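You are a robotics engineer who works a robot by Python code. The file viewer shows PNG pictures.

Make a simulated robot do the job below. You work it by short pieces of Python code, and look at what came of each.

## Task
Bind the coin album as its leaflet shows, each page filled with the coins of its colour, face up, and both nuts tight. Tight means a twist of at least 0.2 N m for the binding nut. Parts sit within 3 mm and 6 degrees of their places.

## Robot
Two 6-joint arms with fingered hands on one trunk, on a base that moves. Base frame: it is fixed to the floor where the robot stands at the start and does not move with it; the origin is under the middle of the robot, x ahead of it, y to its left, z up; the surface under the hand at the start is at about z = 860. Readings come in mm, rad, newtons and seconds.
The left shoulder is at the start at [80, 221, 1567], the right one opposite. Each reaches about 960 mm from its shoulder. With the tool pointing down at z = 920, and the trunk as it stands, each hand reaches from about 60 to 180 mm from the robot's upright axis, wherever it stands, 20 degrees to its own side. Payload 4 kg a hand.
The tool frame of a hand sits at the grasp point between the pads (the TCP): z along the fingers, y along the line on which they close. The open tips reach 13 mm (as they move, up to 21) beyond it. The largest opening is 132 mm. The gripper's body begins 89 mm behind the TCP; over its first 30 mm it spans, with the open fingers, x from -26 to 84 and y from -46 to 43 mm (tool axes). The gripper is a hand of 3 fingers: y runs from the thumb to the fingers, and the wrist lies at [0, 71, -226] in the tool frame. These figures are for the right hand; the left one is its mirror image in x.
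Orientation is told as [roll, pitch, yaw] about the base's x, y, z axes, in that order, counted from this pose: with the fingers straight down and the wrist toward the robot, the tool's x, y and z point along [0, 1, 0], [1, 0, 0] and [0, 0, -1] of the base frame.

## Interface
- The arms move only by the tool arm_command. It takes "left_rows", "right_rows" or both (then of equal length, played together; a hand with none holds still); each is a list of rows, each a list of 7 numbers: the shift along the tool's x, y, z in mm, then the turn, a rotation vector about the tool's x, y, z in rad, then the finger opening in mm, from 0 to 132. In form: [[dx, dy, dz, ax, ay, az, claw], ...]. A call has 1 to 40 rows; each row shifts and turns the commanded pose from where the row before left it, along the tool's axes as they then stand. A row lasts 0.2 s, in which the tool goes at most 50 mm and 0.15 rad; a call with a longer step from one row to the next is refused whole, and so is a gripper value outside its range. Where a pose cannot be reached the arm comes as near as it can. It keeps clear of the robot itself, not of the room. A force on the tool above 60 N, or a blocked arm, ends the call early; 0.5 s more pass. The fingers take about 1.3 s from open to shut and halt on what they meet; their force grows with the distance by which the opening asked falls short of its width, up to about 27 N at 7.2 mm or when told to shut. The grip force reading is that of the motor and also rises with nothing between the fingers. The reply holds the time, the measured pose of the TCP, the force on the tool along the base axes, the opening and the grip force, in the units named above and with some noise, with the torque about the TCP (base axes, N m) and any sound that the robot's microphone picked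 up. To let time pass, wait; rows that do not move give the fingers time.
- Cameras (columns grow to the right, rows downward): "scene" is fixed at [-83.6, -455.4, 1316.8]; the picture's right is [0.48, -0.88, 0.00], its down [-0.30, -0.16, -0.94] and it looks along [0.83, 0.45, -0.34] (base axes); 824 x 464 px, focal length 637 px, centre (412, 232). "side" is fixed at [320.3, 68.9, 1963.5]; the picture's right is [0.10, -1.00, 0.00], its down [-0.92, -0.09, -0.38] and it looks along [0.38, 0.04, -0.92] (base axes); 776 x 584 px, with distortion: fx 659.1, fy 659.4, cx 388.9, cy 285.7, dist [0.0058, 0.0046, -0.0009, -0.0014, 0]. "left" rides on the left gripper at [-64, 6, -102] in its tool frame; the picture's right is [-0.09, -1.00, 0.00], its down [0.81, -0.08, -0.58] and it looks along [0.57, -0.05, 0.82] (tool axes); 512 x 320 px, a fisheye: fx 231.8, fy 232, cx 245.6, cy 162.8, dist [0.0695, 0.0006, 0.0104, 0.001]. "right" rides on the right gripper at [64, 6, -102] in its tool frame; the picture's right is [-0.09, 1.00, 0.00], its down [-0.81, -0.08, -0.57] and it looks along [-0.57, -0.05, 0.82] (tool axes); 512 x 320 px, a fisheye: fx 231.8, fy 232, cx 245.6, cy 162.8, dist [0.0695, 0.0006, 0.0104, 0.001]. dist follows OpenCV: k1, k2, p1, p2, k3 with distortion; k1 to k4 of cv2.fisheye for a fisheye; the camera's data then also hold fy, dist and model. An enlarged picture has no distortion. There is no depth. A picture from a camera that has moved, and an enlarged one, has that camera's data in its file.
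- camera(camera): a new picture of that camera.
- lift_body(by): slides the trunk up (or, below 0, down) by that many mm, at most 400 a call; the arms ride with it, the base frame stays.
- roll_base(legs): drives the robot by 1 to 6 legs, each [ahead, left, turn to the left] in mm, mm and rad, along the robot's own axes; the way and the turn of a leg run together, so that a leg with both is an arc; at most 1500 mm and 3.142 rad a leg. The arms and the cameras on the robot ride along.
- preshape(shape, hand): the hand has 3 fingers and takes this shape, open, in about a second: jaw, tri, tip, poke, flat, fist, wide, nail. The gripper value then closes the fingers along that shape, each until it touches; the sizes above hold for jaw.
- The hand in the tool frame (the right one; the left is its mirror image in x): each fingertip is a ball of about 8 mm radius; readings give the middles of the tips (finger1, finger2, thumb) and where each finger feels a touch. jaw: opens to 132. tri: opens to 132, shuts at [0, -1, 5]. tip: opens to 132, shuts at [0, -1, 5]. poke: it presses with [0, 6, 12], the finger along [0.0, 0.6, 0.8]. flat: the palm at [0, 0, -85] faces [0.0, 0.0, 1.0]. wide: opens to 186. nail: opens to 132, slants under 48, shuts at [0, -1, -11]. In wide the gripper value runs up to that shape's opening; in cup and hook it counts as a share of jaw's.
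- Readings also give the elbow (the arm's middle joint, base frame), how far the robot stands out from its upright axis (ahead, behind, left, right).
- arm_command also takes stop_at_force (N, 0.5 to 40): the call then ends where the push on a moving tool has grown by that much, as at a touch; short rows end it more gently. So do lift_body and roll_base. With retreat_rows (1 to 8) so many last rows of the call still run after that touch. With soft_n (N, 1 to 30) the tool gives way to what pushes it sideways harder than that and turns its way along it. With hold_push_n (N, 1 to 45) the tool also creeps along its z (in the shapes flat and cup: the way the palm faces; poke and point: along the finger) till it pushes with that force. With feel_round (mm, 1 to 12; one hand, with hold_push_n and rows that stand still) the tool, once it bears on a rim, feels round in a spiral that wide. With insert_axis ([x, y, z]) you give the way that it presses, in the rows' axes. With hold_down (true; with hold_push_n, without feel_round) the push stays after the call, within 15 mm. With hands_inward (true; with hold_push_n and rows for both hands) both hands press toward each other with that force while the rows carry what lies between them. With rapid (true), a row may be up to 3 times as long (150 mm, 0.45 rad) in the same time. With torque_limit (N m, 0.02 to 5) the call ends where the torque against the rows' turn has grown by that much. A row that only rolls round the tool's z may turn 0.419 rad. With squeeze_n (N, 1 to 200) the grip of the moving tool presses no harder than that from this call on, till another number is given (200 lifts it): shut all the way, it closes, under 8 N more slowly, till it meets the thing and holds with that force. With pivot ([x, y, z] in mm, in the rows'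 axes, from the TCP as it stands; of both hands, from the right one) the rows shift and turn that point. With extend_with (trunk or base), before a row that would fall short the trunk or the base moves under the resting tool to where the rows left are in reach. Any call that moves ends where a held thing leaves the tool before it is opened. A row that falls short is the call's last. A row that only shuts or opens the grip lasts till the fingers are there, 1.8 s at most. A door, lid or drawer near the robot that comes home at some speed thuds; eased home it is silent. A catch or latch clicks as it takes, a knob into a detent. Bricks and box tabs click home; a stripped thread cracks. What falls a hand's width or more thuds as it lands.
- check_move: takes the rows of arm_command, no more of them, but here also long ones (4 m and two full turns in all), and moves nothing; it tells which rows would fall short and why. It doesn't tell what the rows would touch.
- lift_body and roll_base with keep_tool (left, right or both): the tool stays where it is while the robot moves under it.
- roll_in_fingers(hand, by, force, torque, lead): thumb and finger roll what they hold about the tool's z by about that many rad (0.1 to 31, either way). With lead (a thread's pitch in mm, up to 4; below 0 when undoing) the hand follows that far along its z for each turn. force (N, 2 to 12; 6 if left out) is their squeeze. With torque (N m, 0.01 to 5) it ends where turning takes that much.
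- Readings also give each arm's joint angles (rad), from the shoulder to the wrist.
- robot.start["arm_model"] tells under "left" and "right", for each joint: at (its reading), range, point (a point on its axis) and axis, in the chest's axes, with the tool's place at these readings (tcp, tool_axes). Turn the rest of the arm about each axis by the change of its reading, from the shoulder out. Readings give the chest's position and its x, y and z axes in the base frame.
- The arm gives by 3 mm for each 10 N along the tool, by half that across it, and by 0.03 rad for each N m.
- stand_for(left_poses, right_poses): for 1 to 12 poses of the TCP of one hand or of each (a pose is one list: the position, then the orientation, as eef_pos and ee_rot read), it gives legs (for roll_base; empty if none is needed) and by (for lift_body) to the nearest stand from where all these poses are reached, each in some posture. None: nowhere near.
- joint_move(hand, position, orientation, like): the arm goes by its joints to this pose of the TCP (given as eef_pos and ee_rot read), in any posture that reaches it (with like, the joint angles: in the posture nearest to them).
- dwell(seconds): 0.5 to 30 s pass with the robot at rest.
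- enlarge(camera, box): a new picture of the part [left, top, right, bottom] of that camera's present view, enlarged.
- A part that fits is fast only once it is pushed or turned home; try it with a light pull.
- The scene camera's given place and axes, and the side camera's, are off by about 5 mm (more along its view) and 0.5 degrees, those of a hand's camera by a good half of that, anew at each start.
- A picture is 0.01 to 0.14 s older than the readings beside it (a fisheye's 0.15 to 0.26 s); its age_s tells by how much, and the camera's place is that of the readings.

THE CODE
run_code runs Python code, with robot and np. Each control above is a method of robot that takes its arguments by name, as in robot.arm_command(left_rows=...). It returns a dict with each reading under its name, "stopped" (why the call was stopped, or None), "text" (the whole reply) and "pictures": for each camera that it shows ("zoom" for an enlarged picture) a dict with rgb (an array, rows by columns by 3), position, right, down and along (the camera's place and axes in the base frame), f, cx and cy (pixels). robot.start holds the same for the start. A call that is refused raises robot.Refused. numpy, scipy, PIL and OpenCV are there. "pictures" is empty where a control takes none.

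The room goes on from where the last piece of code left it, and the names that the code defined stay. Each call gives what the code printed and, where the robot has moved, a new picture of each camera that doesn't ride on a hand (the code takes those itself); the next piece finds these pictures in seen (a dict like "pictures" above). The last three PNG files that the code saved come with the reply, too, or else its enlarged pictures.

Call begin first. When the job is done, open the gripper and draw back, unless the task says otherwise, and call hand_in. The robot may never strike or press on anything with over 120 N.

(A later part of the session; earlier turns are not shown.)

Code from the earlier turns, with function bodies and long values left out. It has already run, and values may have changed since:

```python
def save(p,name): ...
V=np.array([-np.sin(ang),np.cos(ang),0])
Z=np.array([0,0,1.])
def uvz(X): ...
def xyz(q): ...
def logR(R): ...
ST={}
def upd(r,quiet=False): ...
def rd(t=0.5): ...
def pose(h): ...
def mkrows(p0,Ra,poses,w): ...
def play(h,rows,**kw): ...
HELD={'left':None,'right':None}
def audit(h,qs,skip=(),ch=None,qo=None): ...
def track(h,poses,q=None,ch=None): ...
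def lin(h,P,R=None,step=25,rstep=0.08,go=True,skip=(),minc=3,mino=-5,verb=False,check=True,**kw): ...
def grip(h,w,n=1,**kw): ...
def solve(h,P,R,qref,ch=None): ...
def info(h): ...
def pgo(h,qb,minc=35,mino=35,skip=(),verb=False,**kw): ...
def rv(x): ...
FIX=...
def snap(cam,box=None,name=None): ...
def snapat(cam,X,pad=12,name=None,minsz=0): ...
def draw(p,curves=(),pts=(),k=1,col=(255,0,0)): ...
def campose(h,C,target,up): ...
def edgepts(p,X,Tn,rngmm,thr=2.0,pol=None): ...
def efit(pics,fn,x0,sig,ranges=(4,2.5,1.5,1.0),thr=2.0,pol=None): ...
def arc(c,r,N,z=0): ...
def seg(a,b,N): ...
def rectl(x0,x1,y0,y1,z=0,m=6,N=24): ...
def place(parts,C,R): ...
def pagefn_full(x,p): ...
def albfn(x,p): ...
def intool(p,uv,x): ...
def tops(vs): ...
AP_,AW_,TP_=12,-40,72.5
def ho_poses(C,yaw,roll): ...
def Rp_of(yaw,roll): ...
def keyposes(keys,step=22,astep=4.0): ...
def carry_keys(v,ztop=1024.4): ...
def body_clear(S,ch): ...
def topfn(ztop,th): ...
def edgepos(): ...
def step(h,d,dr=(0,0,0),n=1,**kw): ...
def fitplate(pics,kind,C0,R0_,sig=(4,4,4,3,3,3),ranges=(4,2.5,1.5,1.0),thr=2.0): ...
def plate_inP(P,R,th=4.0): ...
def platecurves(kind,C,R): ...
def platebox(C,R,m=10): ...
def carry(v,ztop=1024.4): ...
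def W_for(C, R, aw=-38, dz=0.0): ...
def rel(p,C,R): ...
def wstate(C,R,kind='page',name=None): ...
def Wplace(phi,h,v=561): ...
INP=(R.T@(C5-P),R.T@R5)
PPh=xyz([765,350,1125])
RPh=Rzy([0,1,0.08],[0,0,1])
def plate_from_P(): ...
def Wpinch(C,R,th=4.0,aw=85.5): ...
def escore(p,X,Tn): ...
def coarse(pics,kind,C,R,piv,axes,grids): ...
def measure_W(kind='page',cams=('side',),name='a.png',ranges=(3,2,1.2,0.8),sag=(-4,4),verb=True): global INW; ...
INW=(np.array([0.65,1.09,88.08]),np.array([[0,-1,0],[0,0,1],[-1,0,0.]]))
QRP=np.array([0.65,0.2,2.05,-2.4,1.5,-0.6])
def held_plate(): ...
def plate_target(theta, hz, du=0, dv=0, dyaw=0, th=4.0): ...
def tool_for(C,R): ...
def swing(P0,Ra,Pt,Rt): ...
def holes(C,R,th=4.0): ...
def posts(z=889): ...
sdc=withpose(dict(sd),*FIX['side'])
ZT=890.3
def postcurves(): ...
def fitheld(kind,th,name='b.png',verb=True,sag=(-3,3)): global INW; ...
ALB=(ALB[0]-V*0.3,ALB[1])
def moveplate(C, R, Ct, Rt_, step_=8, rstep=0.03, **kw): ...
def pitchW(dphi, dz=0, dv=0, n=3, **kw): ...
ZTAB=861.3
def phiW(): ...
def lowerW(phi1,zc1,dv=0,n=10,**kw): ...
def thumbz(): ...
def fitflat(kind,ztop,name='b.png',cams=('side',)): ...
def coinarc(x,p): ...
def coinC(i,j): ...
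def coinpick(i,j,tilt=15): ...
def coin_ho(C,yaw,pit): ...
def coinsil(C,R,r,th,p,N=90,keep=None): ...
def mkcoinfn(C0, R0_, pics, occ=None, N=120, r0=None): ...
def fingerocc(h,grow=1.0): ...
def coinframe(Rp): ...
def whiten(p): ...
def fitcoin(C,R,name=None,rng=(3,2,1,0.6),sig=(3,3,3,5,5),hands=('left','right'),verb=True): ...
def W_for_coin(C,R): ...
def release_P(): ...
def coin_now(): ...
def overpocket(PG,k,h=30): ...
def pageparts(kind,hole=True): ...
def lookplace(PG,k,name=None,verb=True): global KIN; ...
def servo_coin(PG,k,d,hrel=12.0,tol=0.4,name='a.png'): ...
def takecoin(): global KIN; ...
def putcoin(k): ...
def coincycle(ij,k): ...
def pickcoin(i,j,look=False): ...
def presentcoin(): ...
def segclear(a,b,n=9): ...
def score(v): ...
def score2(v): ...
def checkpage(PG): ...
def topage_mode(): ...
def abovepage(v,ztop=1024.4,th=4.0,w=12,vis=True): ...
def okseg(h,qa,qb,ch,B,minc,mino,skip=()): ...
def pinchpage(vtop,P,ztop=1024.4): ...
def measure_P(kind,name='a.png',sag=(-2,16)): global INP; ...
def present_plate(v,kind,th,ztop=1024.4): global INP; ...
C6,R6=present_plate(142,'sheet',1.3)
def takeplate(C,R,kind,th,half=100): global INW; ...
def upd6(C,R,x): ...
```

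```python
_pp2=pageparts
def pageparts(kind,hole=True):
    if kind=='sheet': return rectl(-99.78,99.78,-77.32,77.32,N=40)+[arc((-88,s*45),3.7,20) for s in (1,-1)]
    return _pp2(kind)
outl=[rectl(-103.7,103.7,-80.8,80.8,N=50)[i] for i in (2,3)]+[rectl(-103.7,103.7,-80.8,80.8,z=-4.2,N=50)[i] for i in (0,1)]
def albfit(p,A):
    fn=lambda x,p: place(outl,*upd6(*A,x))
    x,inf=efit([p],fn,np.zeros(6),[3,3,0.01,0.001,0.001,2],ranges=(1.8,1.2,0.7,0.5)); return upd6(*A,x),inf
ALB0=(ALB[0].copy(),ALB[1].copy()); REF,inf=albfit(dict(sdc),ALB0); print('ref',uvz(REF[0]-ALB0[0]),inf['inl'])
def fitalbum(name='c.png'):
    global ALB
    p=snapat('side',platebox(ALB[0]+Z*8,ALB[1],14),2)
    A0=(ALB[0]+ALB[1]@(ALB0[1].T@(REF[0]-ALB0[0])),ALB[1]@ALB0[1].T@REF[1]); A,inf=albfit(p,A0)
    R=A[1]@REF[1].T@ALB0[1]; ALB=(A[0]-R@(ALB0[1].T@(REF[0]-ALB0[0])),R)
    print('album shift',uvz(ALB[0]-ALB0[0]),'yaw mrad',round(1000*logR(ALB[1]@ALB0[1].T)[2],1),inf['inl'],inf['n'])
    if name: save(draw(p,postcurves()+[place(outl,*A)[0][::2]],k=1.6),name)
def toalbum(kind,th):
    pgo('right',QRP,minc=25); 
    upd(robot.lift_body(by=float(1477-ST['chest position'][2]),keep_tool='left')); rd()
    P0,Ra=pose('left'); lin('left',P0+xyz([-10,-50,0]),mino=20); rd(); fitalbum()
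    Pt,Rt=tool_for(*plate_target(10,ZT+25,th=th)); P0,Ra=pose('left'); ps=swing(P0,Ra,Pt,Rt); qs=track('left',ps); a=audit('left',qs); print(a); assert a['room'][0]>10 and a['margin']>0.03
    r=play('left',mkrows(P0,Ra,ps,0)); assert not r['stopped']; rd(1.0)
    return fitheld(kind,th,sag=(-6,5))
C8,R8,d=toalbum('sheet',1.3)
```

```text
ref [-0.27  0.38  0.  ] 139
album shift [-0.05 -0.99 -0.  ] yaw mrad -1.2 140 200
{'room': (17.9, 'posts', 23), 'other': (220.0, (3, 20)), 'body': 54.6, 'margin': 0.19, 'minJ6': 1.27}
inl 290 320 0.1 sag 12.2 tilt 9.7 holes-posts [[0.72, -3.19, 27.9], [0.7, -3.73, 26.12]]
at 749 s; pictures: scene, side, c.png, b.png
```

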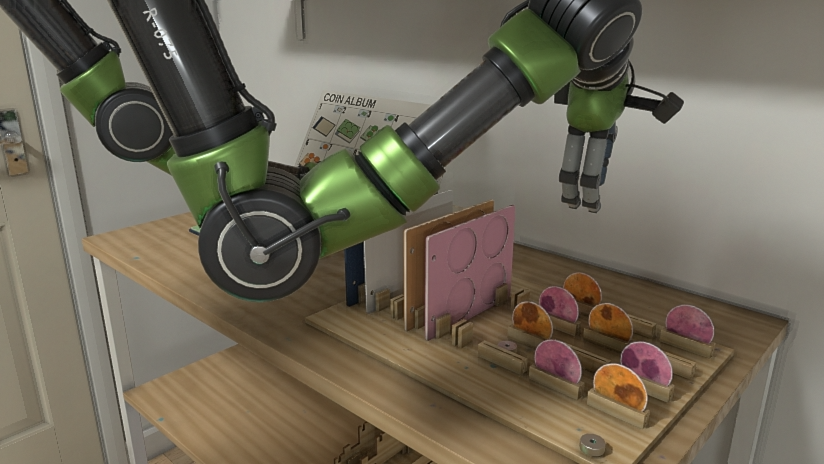

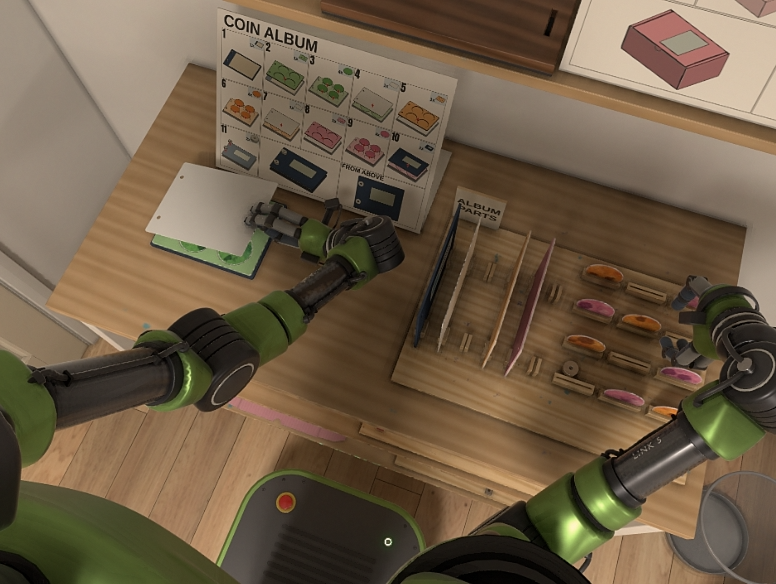

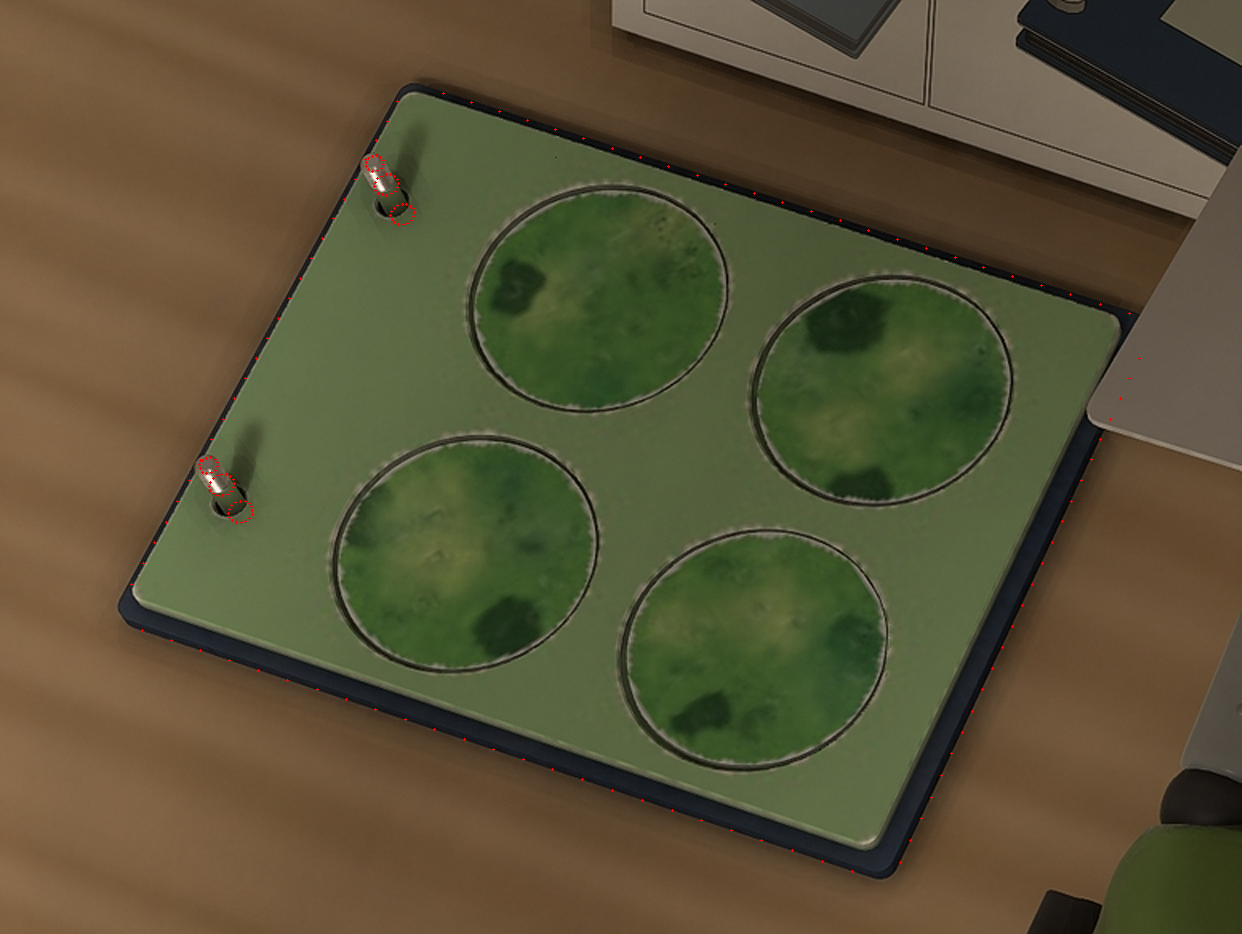

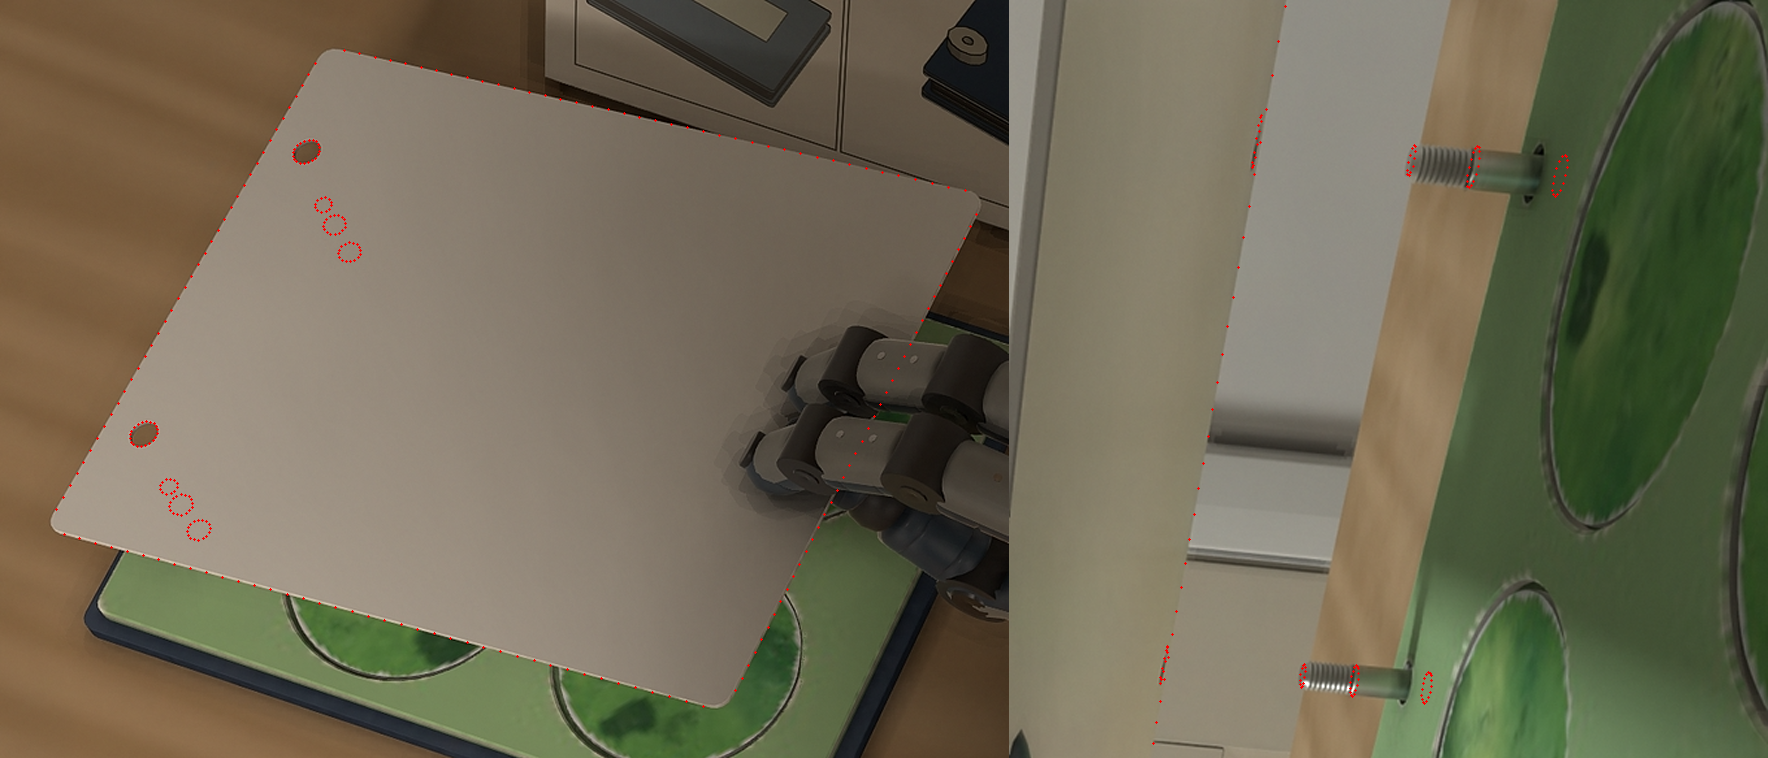

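```python
ALB=(ALB[0]+V*0.45,ALB[1])
def insert(kind,th,C8,R8,theta=10):
    dv0=-th/2*np.sin(np.radians(theta))
    moveplate(C8,R8,*plate_target(theta,ZT+9,dv=dv0,th=th)); rd(); C8,R8,d=fitheld(kind,th)
    moveplate(C8,R8,*plate_target(theta,ZT+3,dv=dv0,th=th),stop_at_force=3); rd(); C8,R8,d=fitheld(kind,th)
    for i in range(6):
        e=d-[0,dv0,3]
        if np.abs(e[:,:2]).max()<0.5 and abs(e[:,2].mean())<1.5: break
        if abs(e[0,1]-e[1,1])>0.6 or abs(e[0,2]-e[1,2])>1.0: moveplate(C8,R8,*plate_target(theta,ZT+3,dv=dv0,th=th),stop_at_force=3)
        else: step('left',-xyz(e.mean(0))*0.85,stop_at_force=3)
        rd(); C8,R8,d=fitheld(kind,th)
    e=(d-[0,dv0,0]).mean(0); assert np.abs(e[:2]).max()<0.8
    step('left',-Z*(e[2]+2.8)-xyz([e[0],e[1],0])*0.5,n=3,stop_at_force=3); rd(); C8,R8,d=fitheld(kind,th,name='a.png')
    pitchW(1.5,-0.5,0.7,stop_at_force=3); rd(); C8,R8,d=fitheld(kind,th); print('pinch height',pose('left')[0][2]-ZTAB,'phi',phiW())
    return C8,R8,d
C8,R8,d=insert('sheet',1.3,C8,R8,theta=10.3)
```

```text
inl 288 320 0.1 sag 12.2 tilt 10.3 holes-posts [[-0.89, -1.38, 9.32], [-0.89, -1.05, 9.17]]
inl 288 320 0.1 sag 12.1 tilt 10.3 holes-posts [[1.52, 0.8, 2.13], [1.52, 0.33, 1.92]]
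inl 286 320 0.12 sag 12.1 tilt 10.2 holes-posts [[-0.04, 0.16, 2.8], [-0.05, -0.28, 2.62]]
inl 286 320 0.1 sag 12.2 tilt 10.3 holes-posts [[-0.14, 0.48, -1.5], [-0.14, 0.02, -1.7]]
inl 268 320 0.11 sag 12.0 tilt 11.4 holes-posts [[0.44, 0.7, -6.45], [0.44, 0.29, -6.33]]
pinch height 59.200000000000045 phi -0.5285919430482837
at 756 s; pictures: scene, side, a.png, b.png
```

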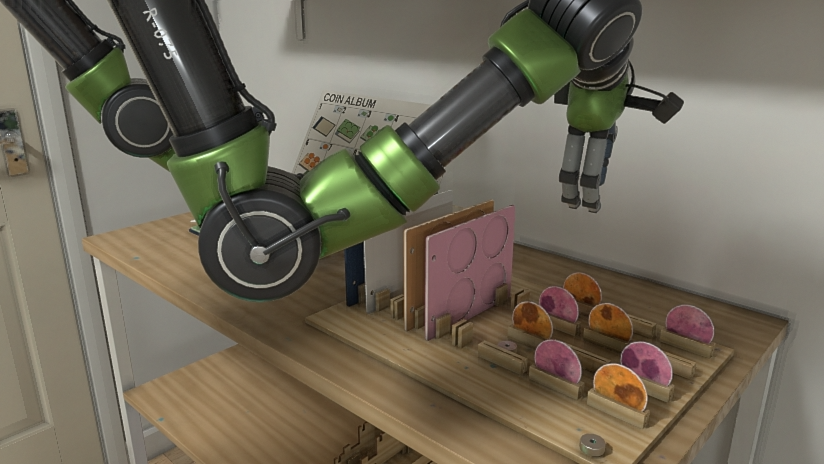

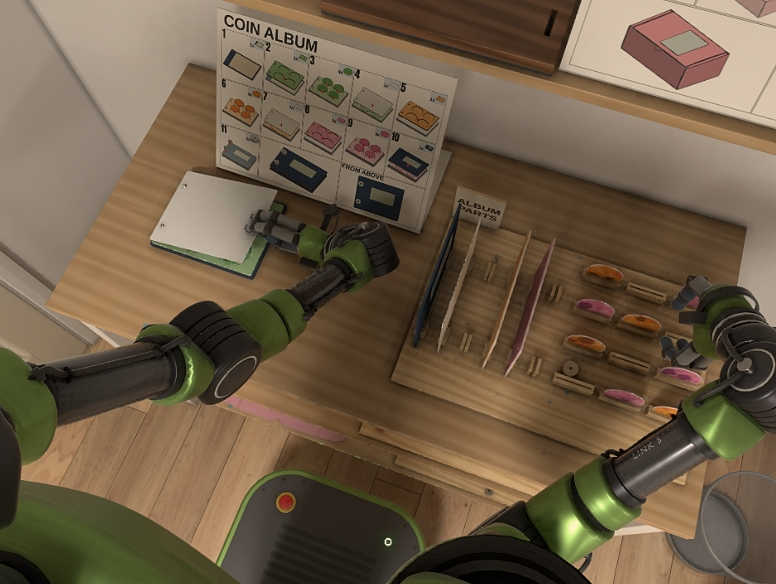

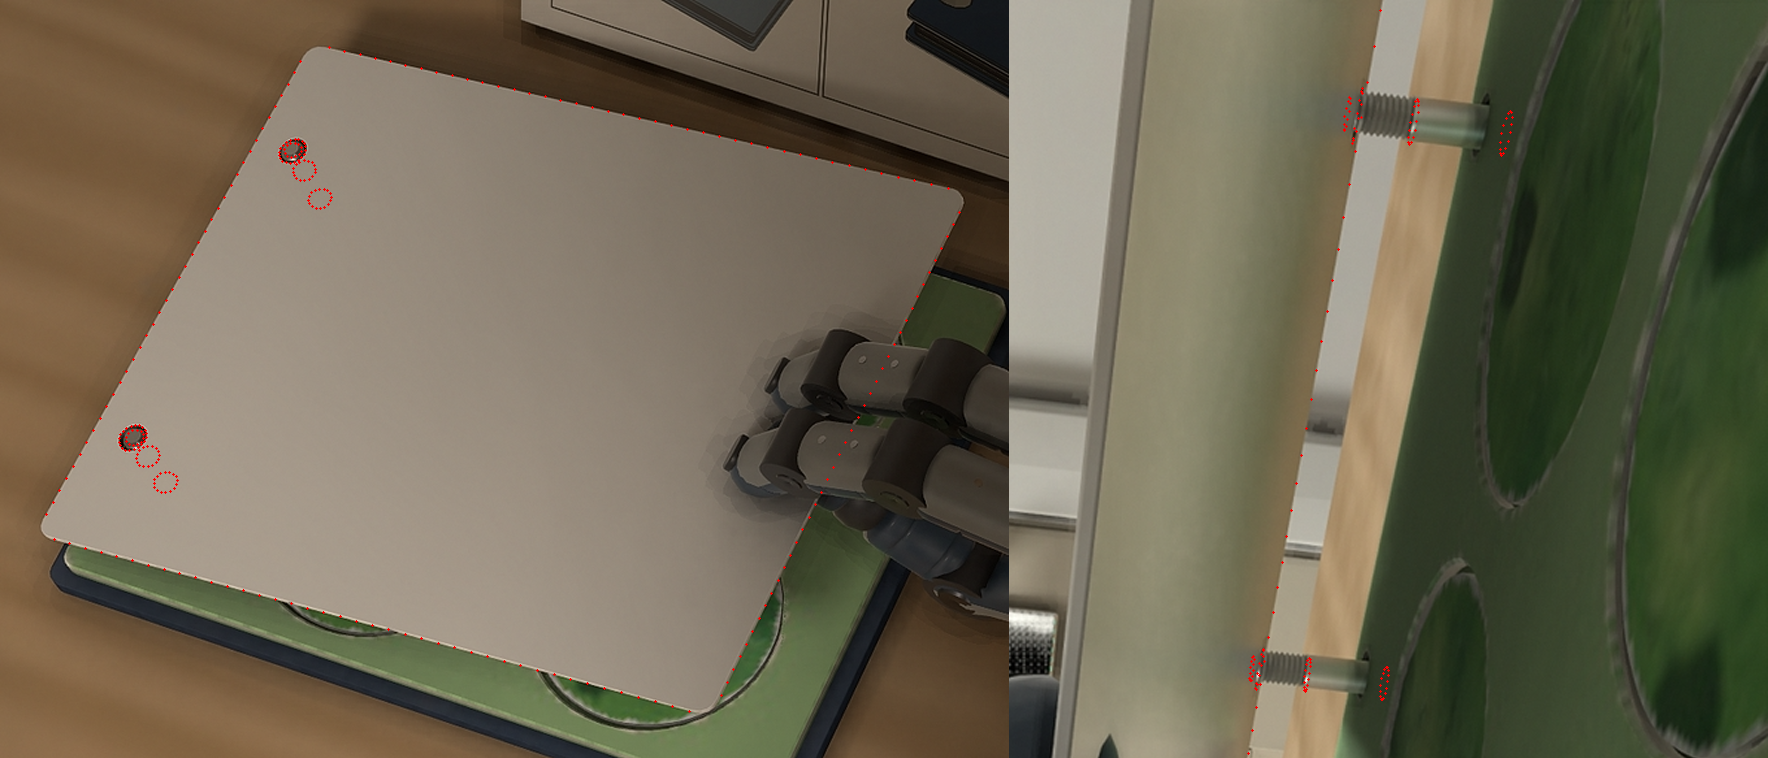

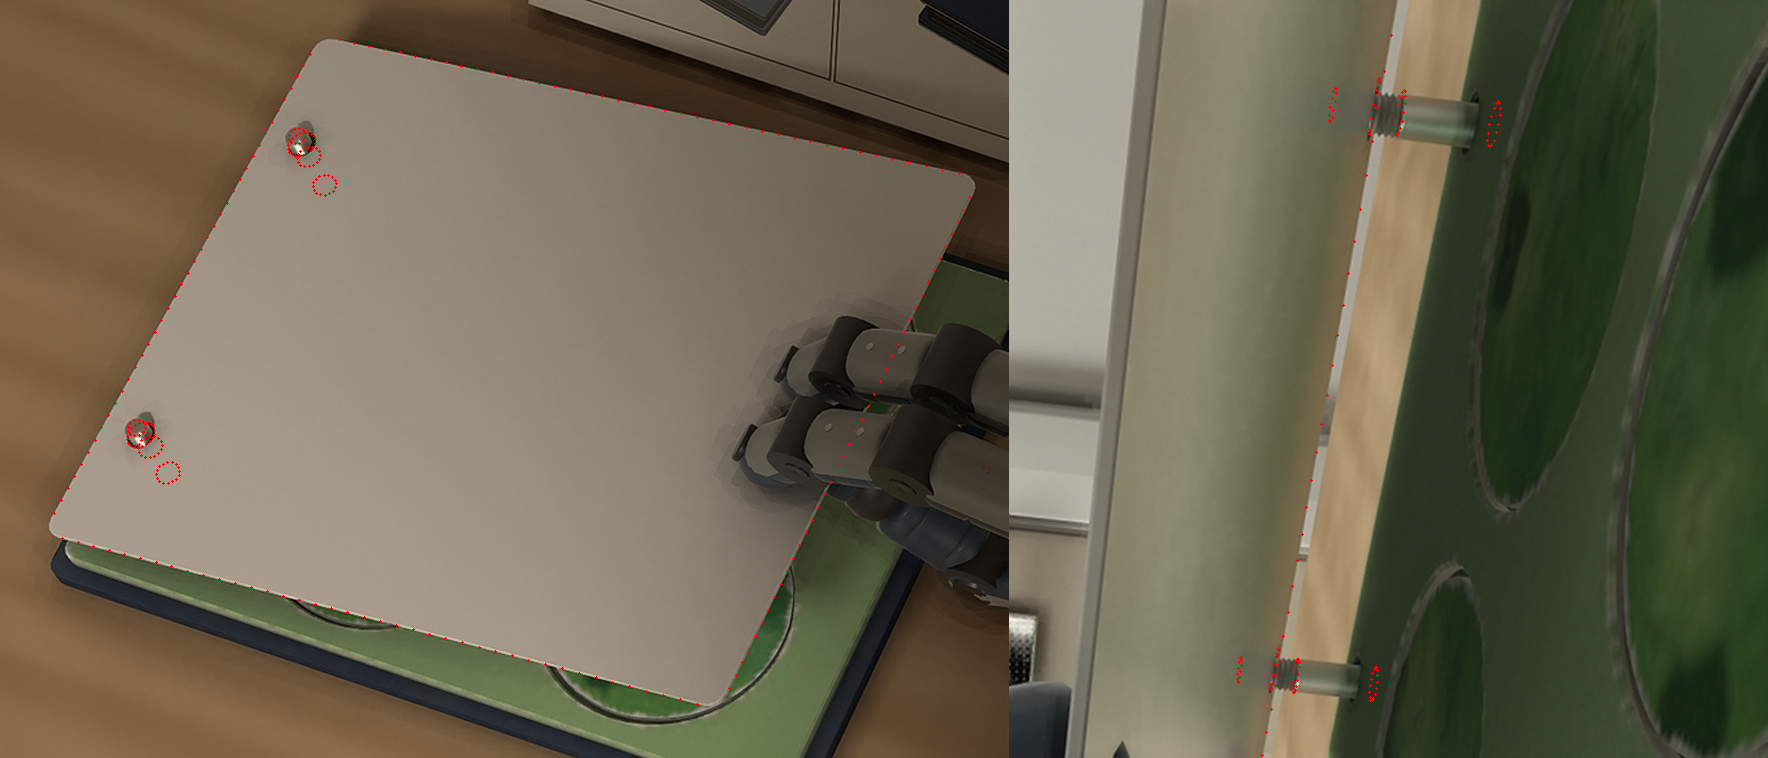

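```python
def laydown(zstack,kind,th):
    HELD['left']=None
    r=pitchW(5,-2.5,1.0,stop_at_force=3); assert not r['stopped']
    grip('left',10,n=2); rd(); print(phiW(),thumbz()-ZTAB)
    r=lowerW(18,max(ZTAB+30,zstack+17),dv=-1.5,n=6,stop_at_force=3); assert not r['stopped']
    grip('left',14,n=1)
    r=lowerW(34,zstack+12.2,dv=-1.5,n=7,stop_at_force=3); assert not r['stopped']; rd(); print(phiW(),thumbz()-zstack)
    a=snap('left',[130,40,400,310])['rgb']
    step('left',-V*14,n=7,stop_at_force=4); rd(); b=snap('left',[130,40,400,310])['rgb']
    step('left',-V*18,n=11,stop_at_force=4); rd(); c=snap('left',[130,40,400,310])['rgb']; info('left')
    save(np.hstack([a,b,c]),'a.png')
    step('left',-V*15+Z*40,n=4); P,R=pose('left'); lin('left',P+xyz([0,-30,50])); rd()
    return fitflat(kind,zstack+th)
CS,RS=laydown(868.9,'sheet',1.3)
```

```text
4.695458977119638 44.517288278093474
33.992617204959345 11.934768792031718
left uvz [730.21 532.05 896.9 ] z [ 0.02  0.83 -0.56] y [-0.01  0.56  0.83] q [-0.28  0.29  1.26 -0.27 -1.6   1.85] w 15.2 gf 0.0 F [0.03, 0.06, 0.16] []
flat [-1.42 -0.44  0.15  0.41  0.49  0.21] 182 200 0.25
at 771 s; pictures: scene, side, a.png, b.png
```

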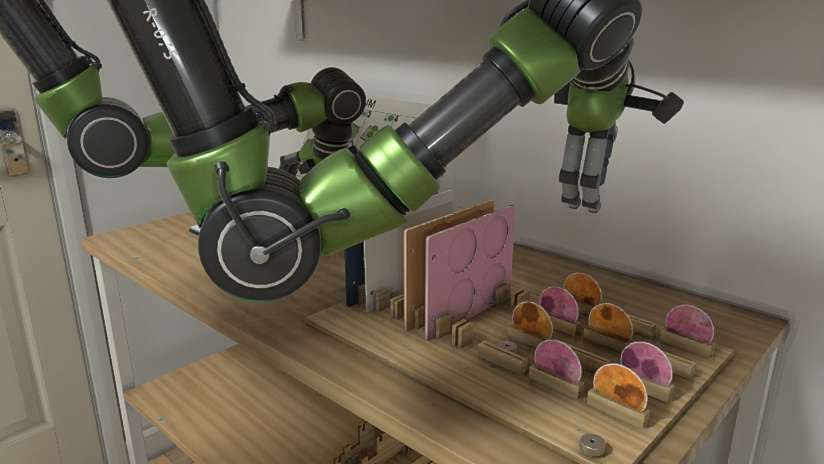

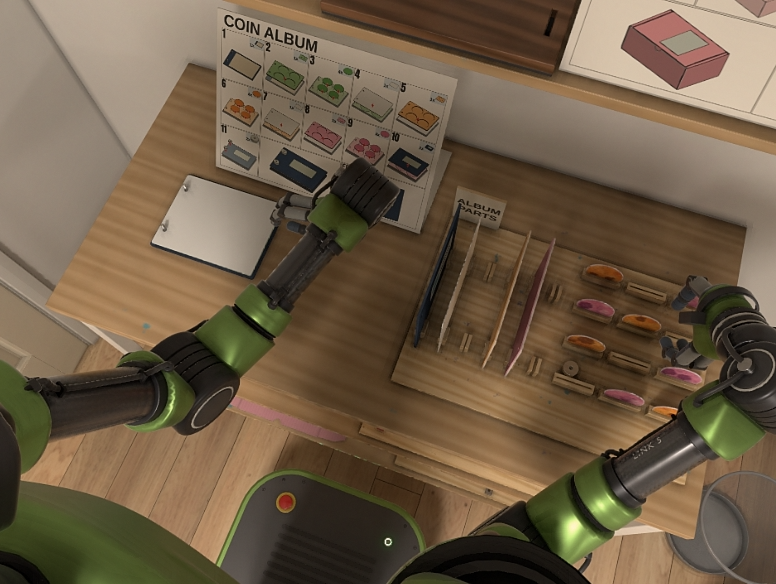

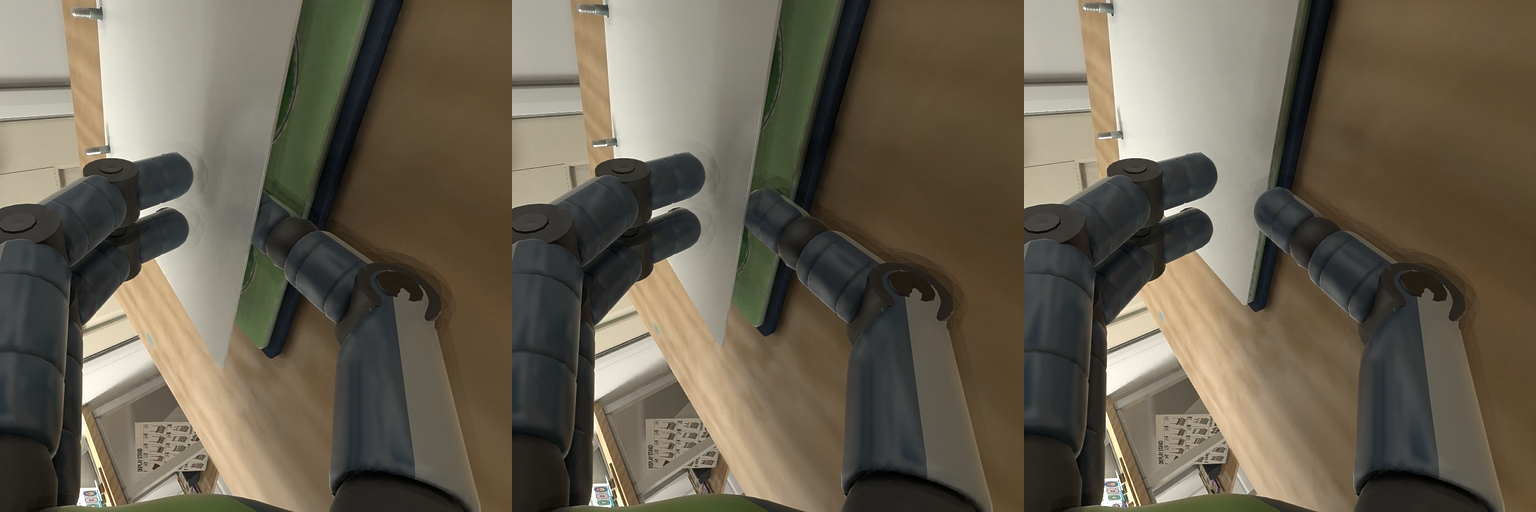

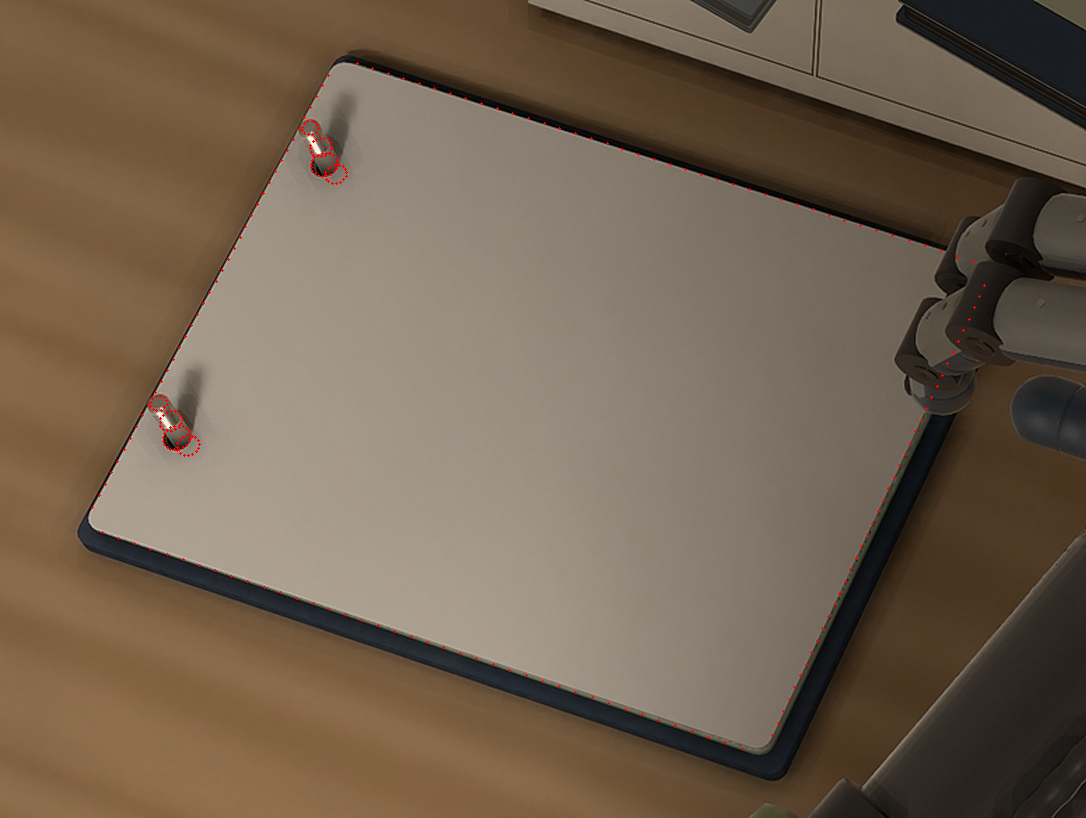

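```python
ALB=(ALB0[0].copy(),ALB0[1].copy())
def fitalbum(name='c.png'):
    p=snapat('side',np.vstack([posts(860),posts(895)]),12); save(draw(p,postcurves(),k=1.2),name)
topage_mode()
x,P=abovepage(101,th=3.6,w=11)
```

```text
jgo left 16 {'room': (74.8, 'shelf', 3), 'other': (314.7, (19, 18)), 'body': 35.8, 'margin': 0.18, 'minJ6': 0.9}
jgo right 17 {'room': (26.8, 'pages', 10), 'other': (311.5, (18, 18)), 'body': 121.1, 'margin': 0.19, 'minJ6': 1.51}
[100.25  -0.39] 47 0.68 tcp [ 738.77  100.81 1042.81] tips [ 88.01  87.68 115.09]
at 784 s; pictures: scene, side, c.png
```

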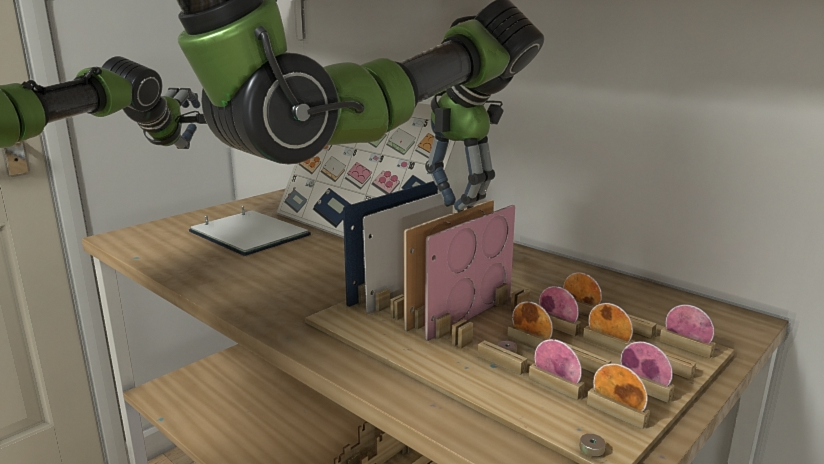

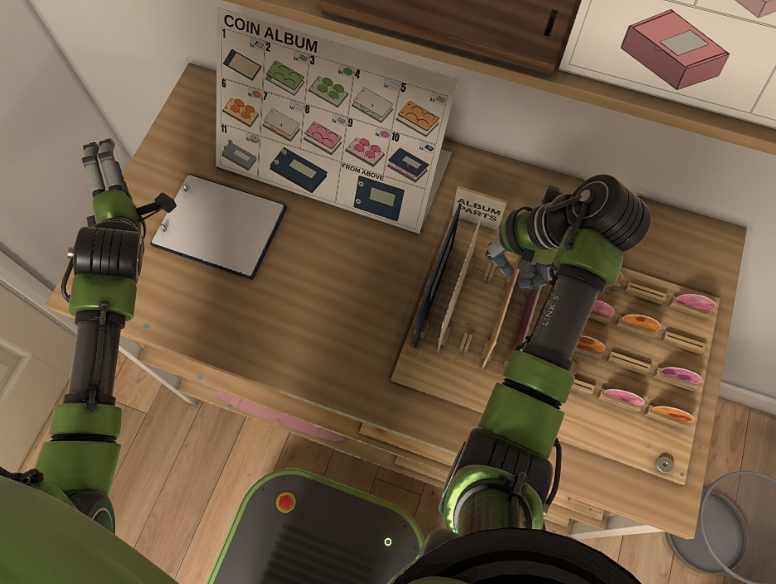

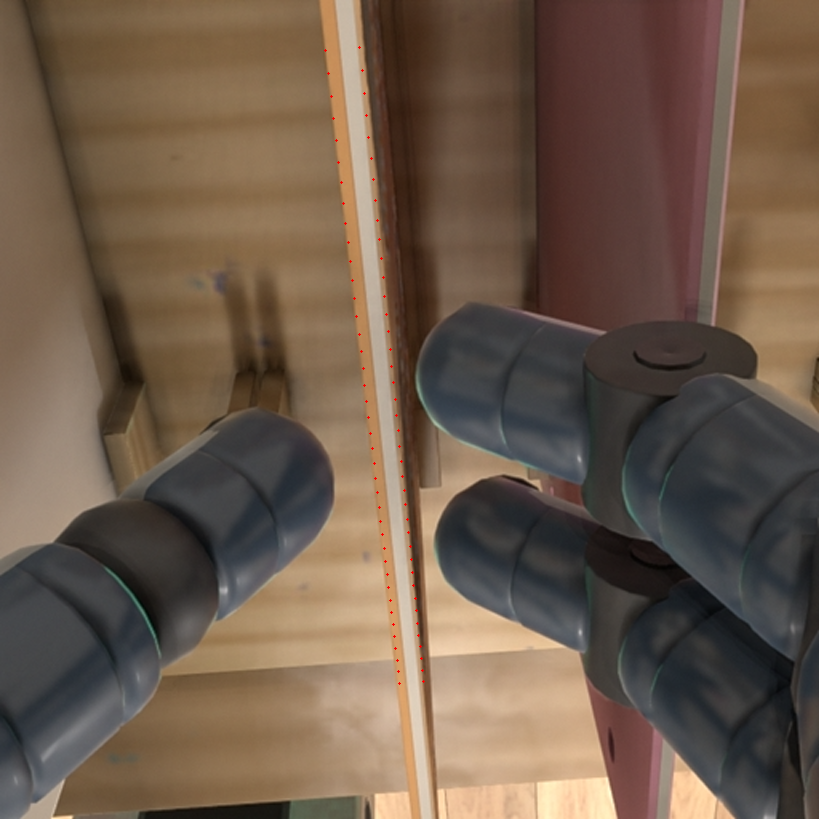

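```python
pinchpage(100.3,P)
C6,R6=present_plate(100,'page',4.0)
```

```text
right uvz [ 739.16  100.18 1017.9 ] z [-0. -0. -1.] y [-0.01 -1.    0.  ] q [ 0.1   0.28  1.48 -2.43  1.78 -1.52] w 0.5 gf 27.0 F [-0.15, -0.11, 0.16] [('right_touch', [[12.2, 1.8, 5.3], [-12.2, 2.1, 5.1], [-0.4, -2.2, 2.7]])]
right uvz [ 738.82   99.47 1066.8 ] z [-0. -0. -1.] y [-0.01 -1.    0.  ] q [ 0.1   0.3   1.59 -2.41  1.88 -1.43] w 1.1 gf 26.8 F [0.09, 0.43, -0.54] [('right_touch', [[10.4, 2.3, 4.1], [-12.5, 1.2, 4.1], [-0.4, -2.3, 3.0]])]
{'room': (33.2, 'shelf', 37), 'other': (310.7, (44, 18)), 'body': 118.9, 'margin': 0.12, 'minJ6': 1.79} {'room': (23.6, 'pages', 24), 'other': (88.3, (24, 3)), 'body': 68.6, 'margin': 0.13, 'minJ6': 1.0}
right uvz [ 691.99  331.8  1195.3 ] z [ 0.08  0.86 -0.5 ] y [-1.    0.09 -0.  ] q [-0.18 -0.02  2.05 -2.54  0.99  0.64] w 1.1 gf 26.6 F [-0.08, -0.21, -0.69] [('right_touch', [[11.3, 1.1, 4.7], [-12.2, 1.9, 4.1], [-0.1, -2.9, 4.4]])]
right uvz [ 764.61  350.52 1124.1 ] z [-0.    1.    0.08] y [ 0.   -0.08  1.  ] q [-0.08  0.37  1.16 -2.19  1.49  1.58] w 0.7 gf 27.4 F [0.3, -0.2, -0.65] [('right_touch', [[12.2, 0.6, 4.2], [-12.4, 1.5, 3.3], [0.1, -2.7, 4.5]])]
coarse (np.float64(7.0), np.float64(2.0)) [ 0.8  -0.2   1.22  0.35  0.51  0.13] 278 344 0.43 tips on page [[23.7, 65.9, 2.5], [-1.7, 67.4, 2.8], [11.1, 66.6, -11.3]]
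at 814 s; pictures: scene, side, a.png
```

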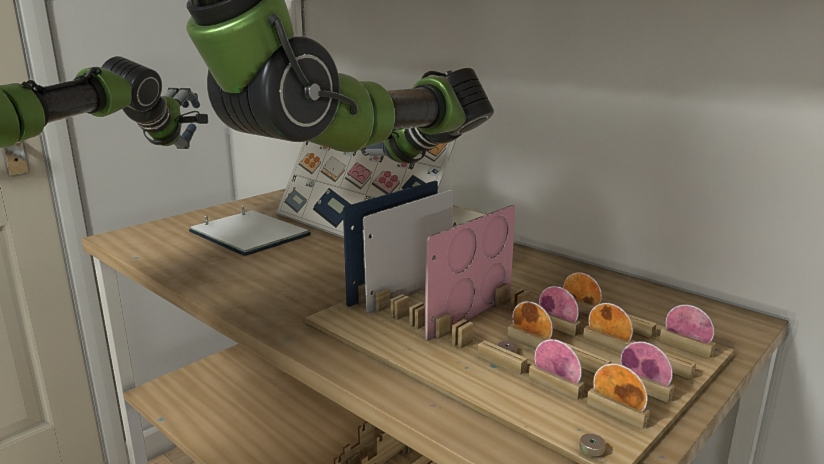

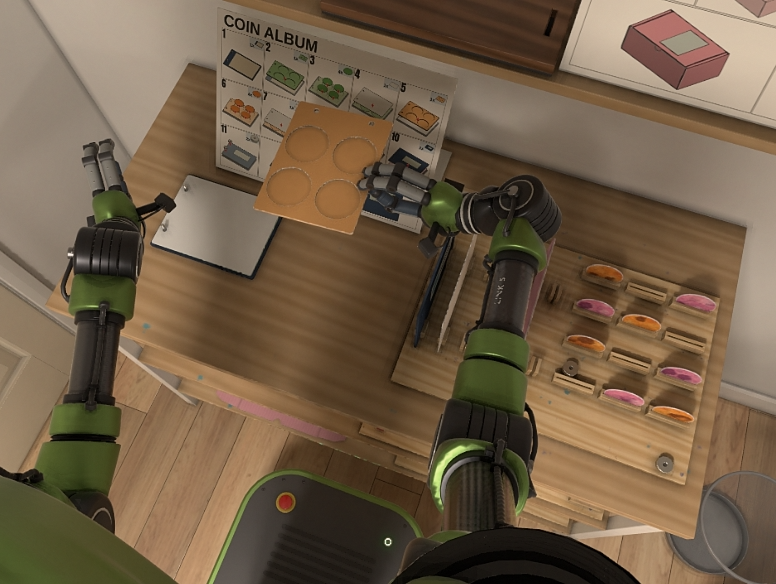

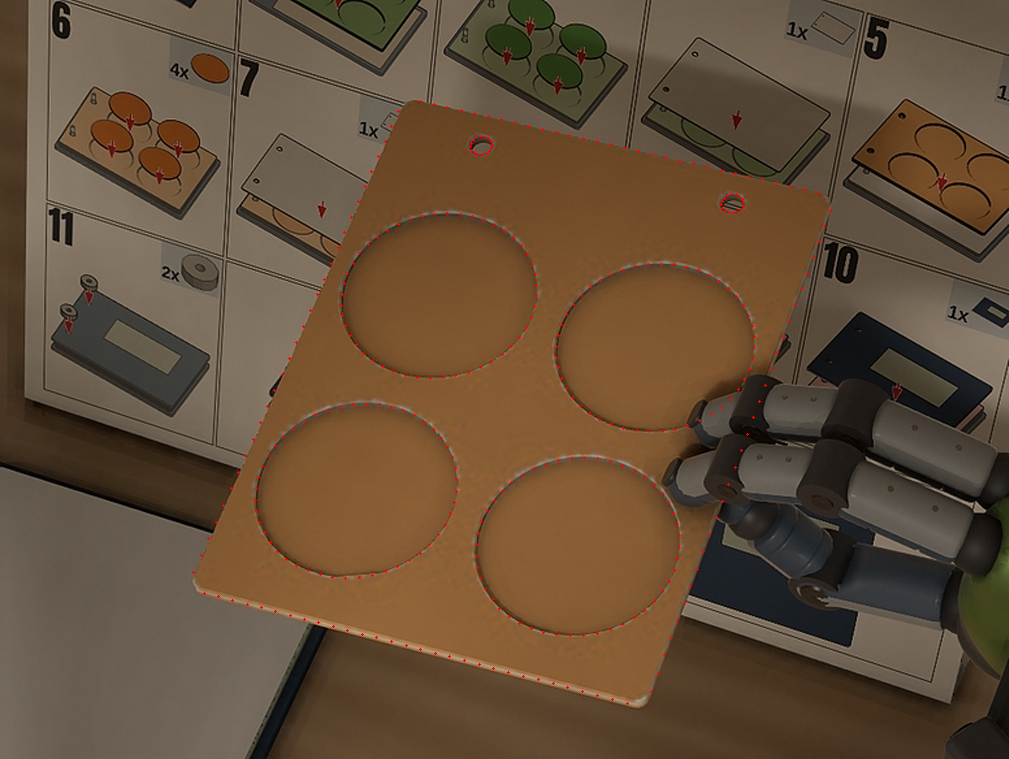

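```python
C7,R7=takeplate(C6,R6,'page',4.0)
C8,R8,d=toalbum('page',4.0)
```

```text
height fix -2.303183209311797
edge fix [ 1.84 -1.91] 46
left uvz [ 684.04  420.07 1122.3 ] z [1.   0.03 0.01] y [-0.01  0.05  1.  ] q [-0.48 -0.42  2.05 -0.49 -0.87  0.71] w 9.1 gf 26.8 F [0.68, -1.11, 0.36] [('left_touch', [[-11.5, 2.5, 2.8], [12.3, 3.1, 3.0], [0.1, -1.2, 1.3]])]
coarse (np.float64(18.5), np.float64(0.5)) [ 2.17  0.43  1.6  -0.98  1.3  -0.65] 308 344 0.28 sag deg 18.04 tips on page [[87.0, 10.9, 6.0], [87.0, -13.3, 5.5], [85.0, -0.8, -8.4]]
{'room': (18.3, 'album', 16), 'other': (213.5, (3, 20)), 'body': 53.9, 'margin': 0.22, 'minJ6': 1.23}
inl 435 464 0.22 sag 14.9 tilt 6.9 holes-posts [[3.28, 0.92, 33.93], [3.26, -0.67, 33.84]]
at 855 s; pictures: scene, side, a.png, c.png, b.png
```

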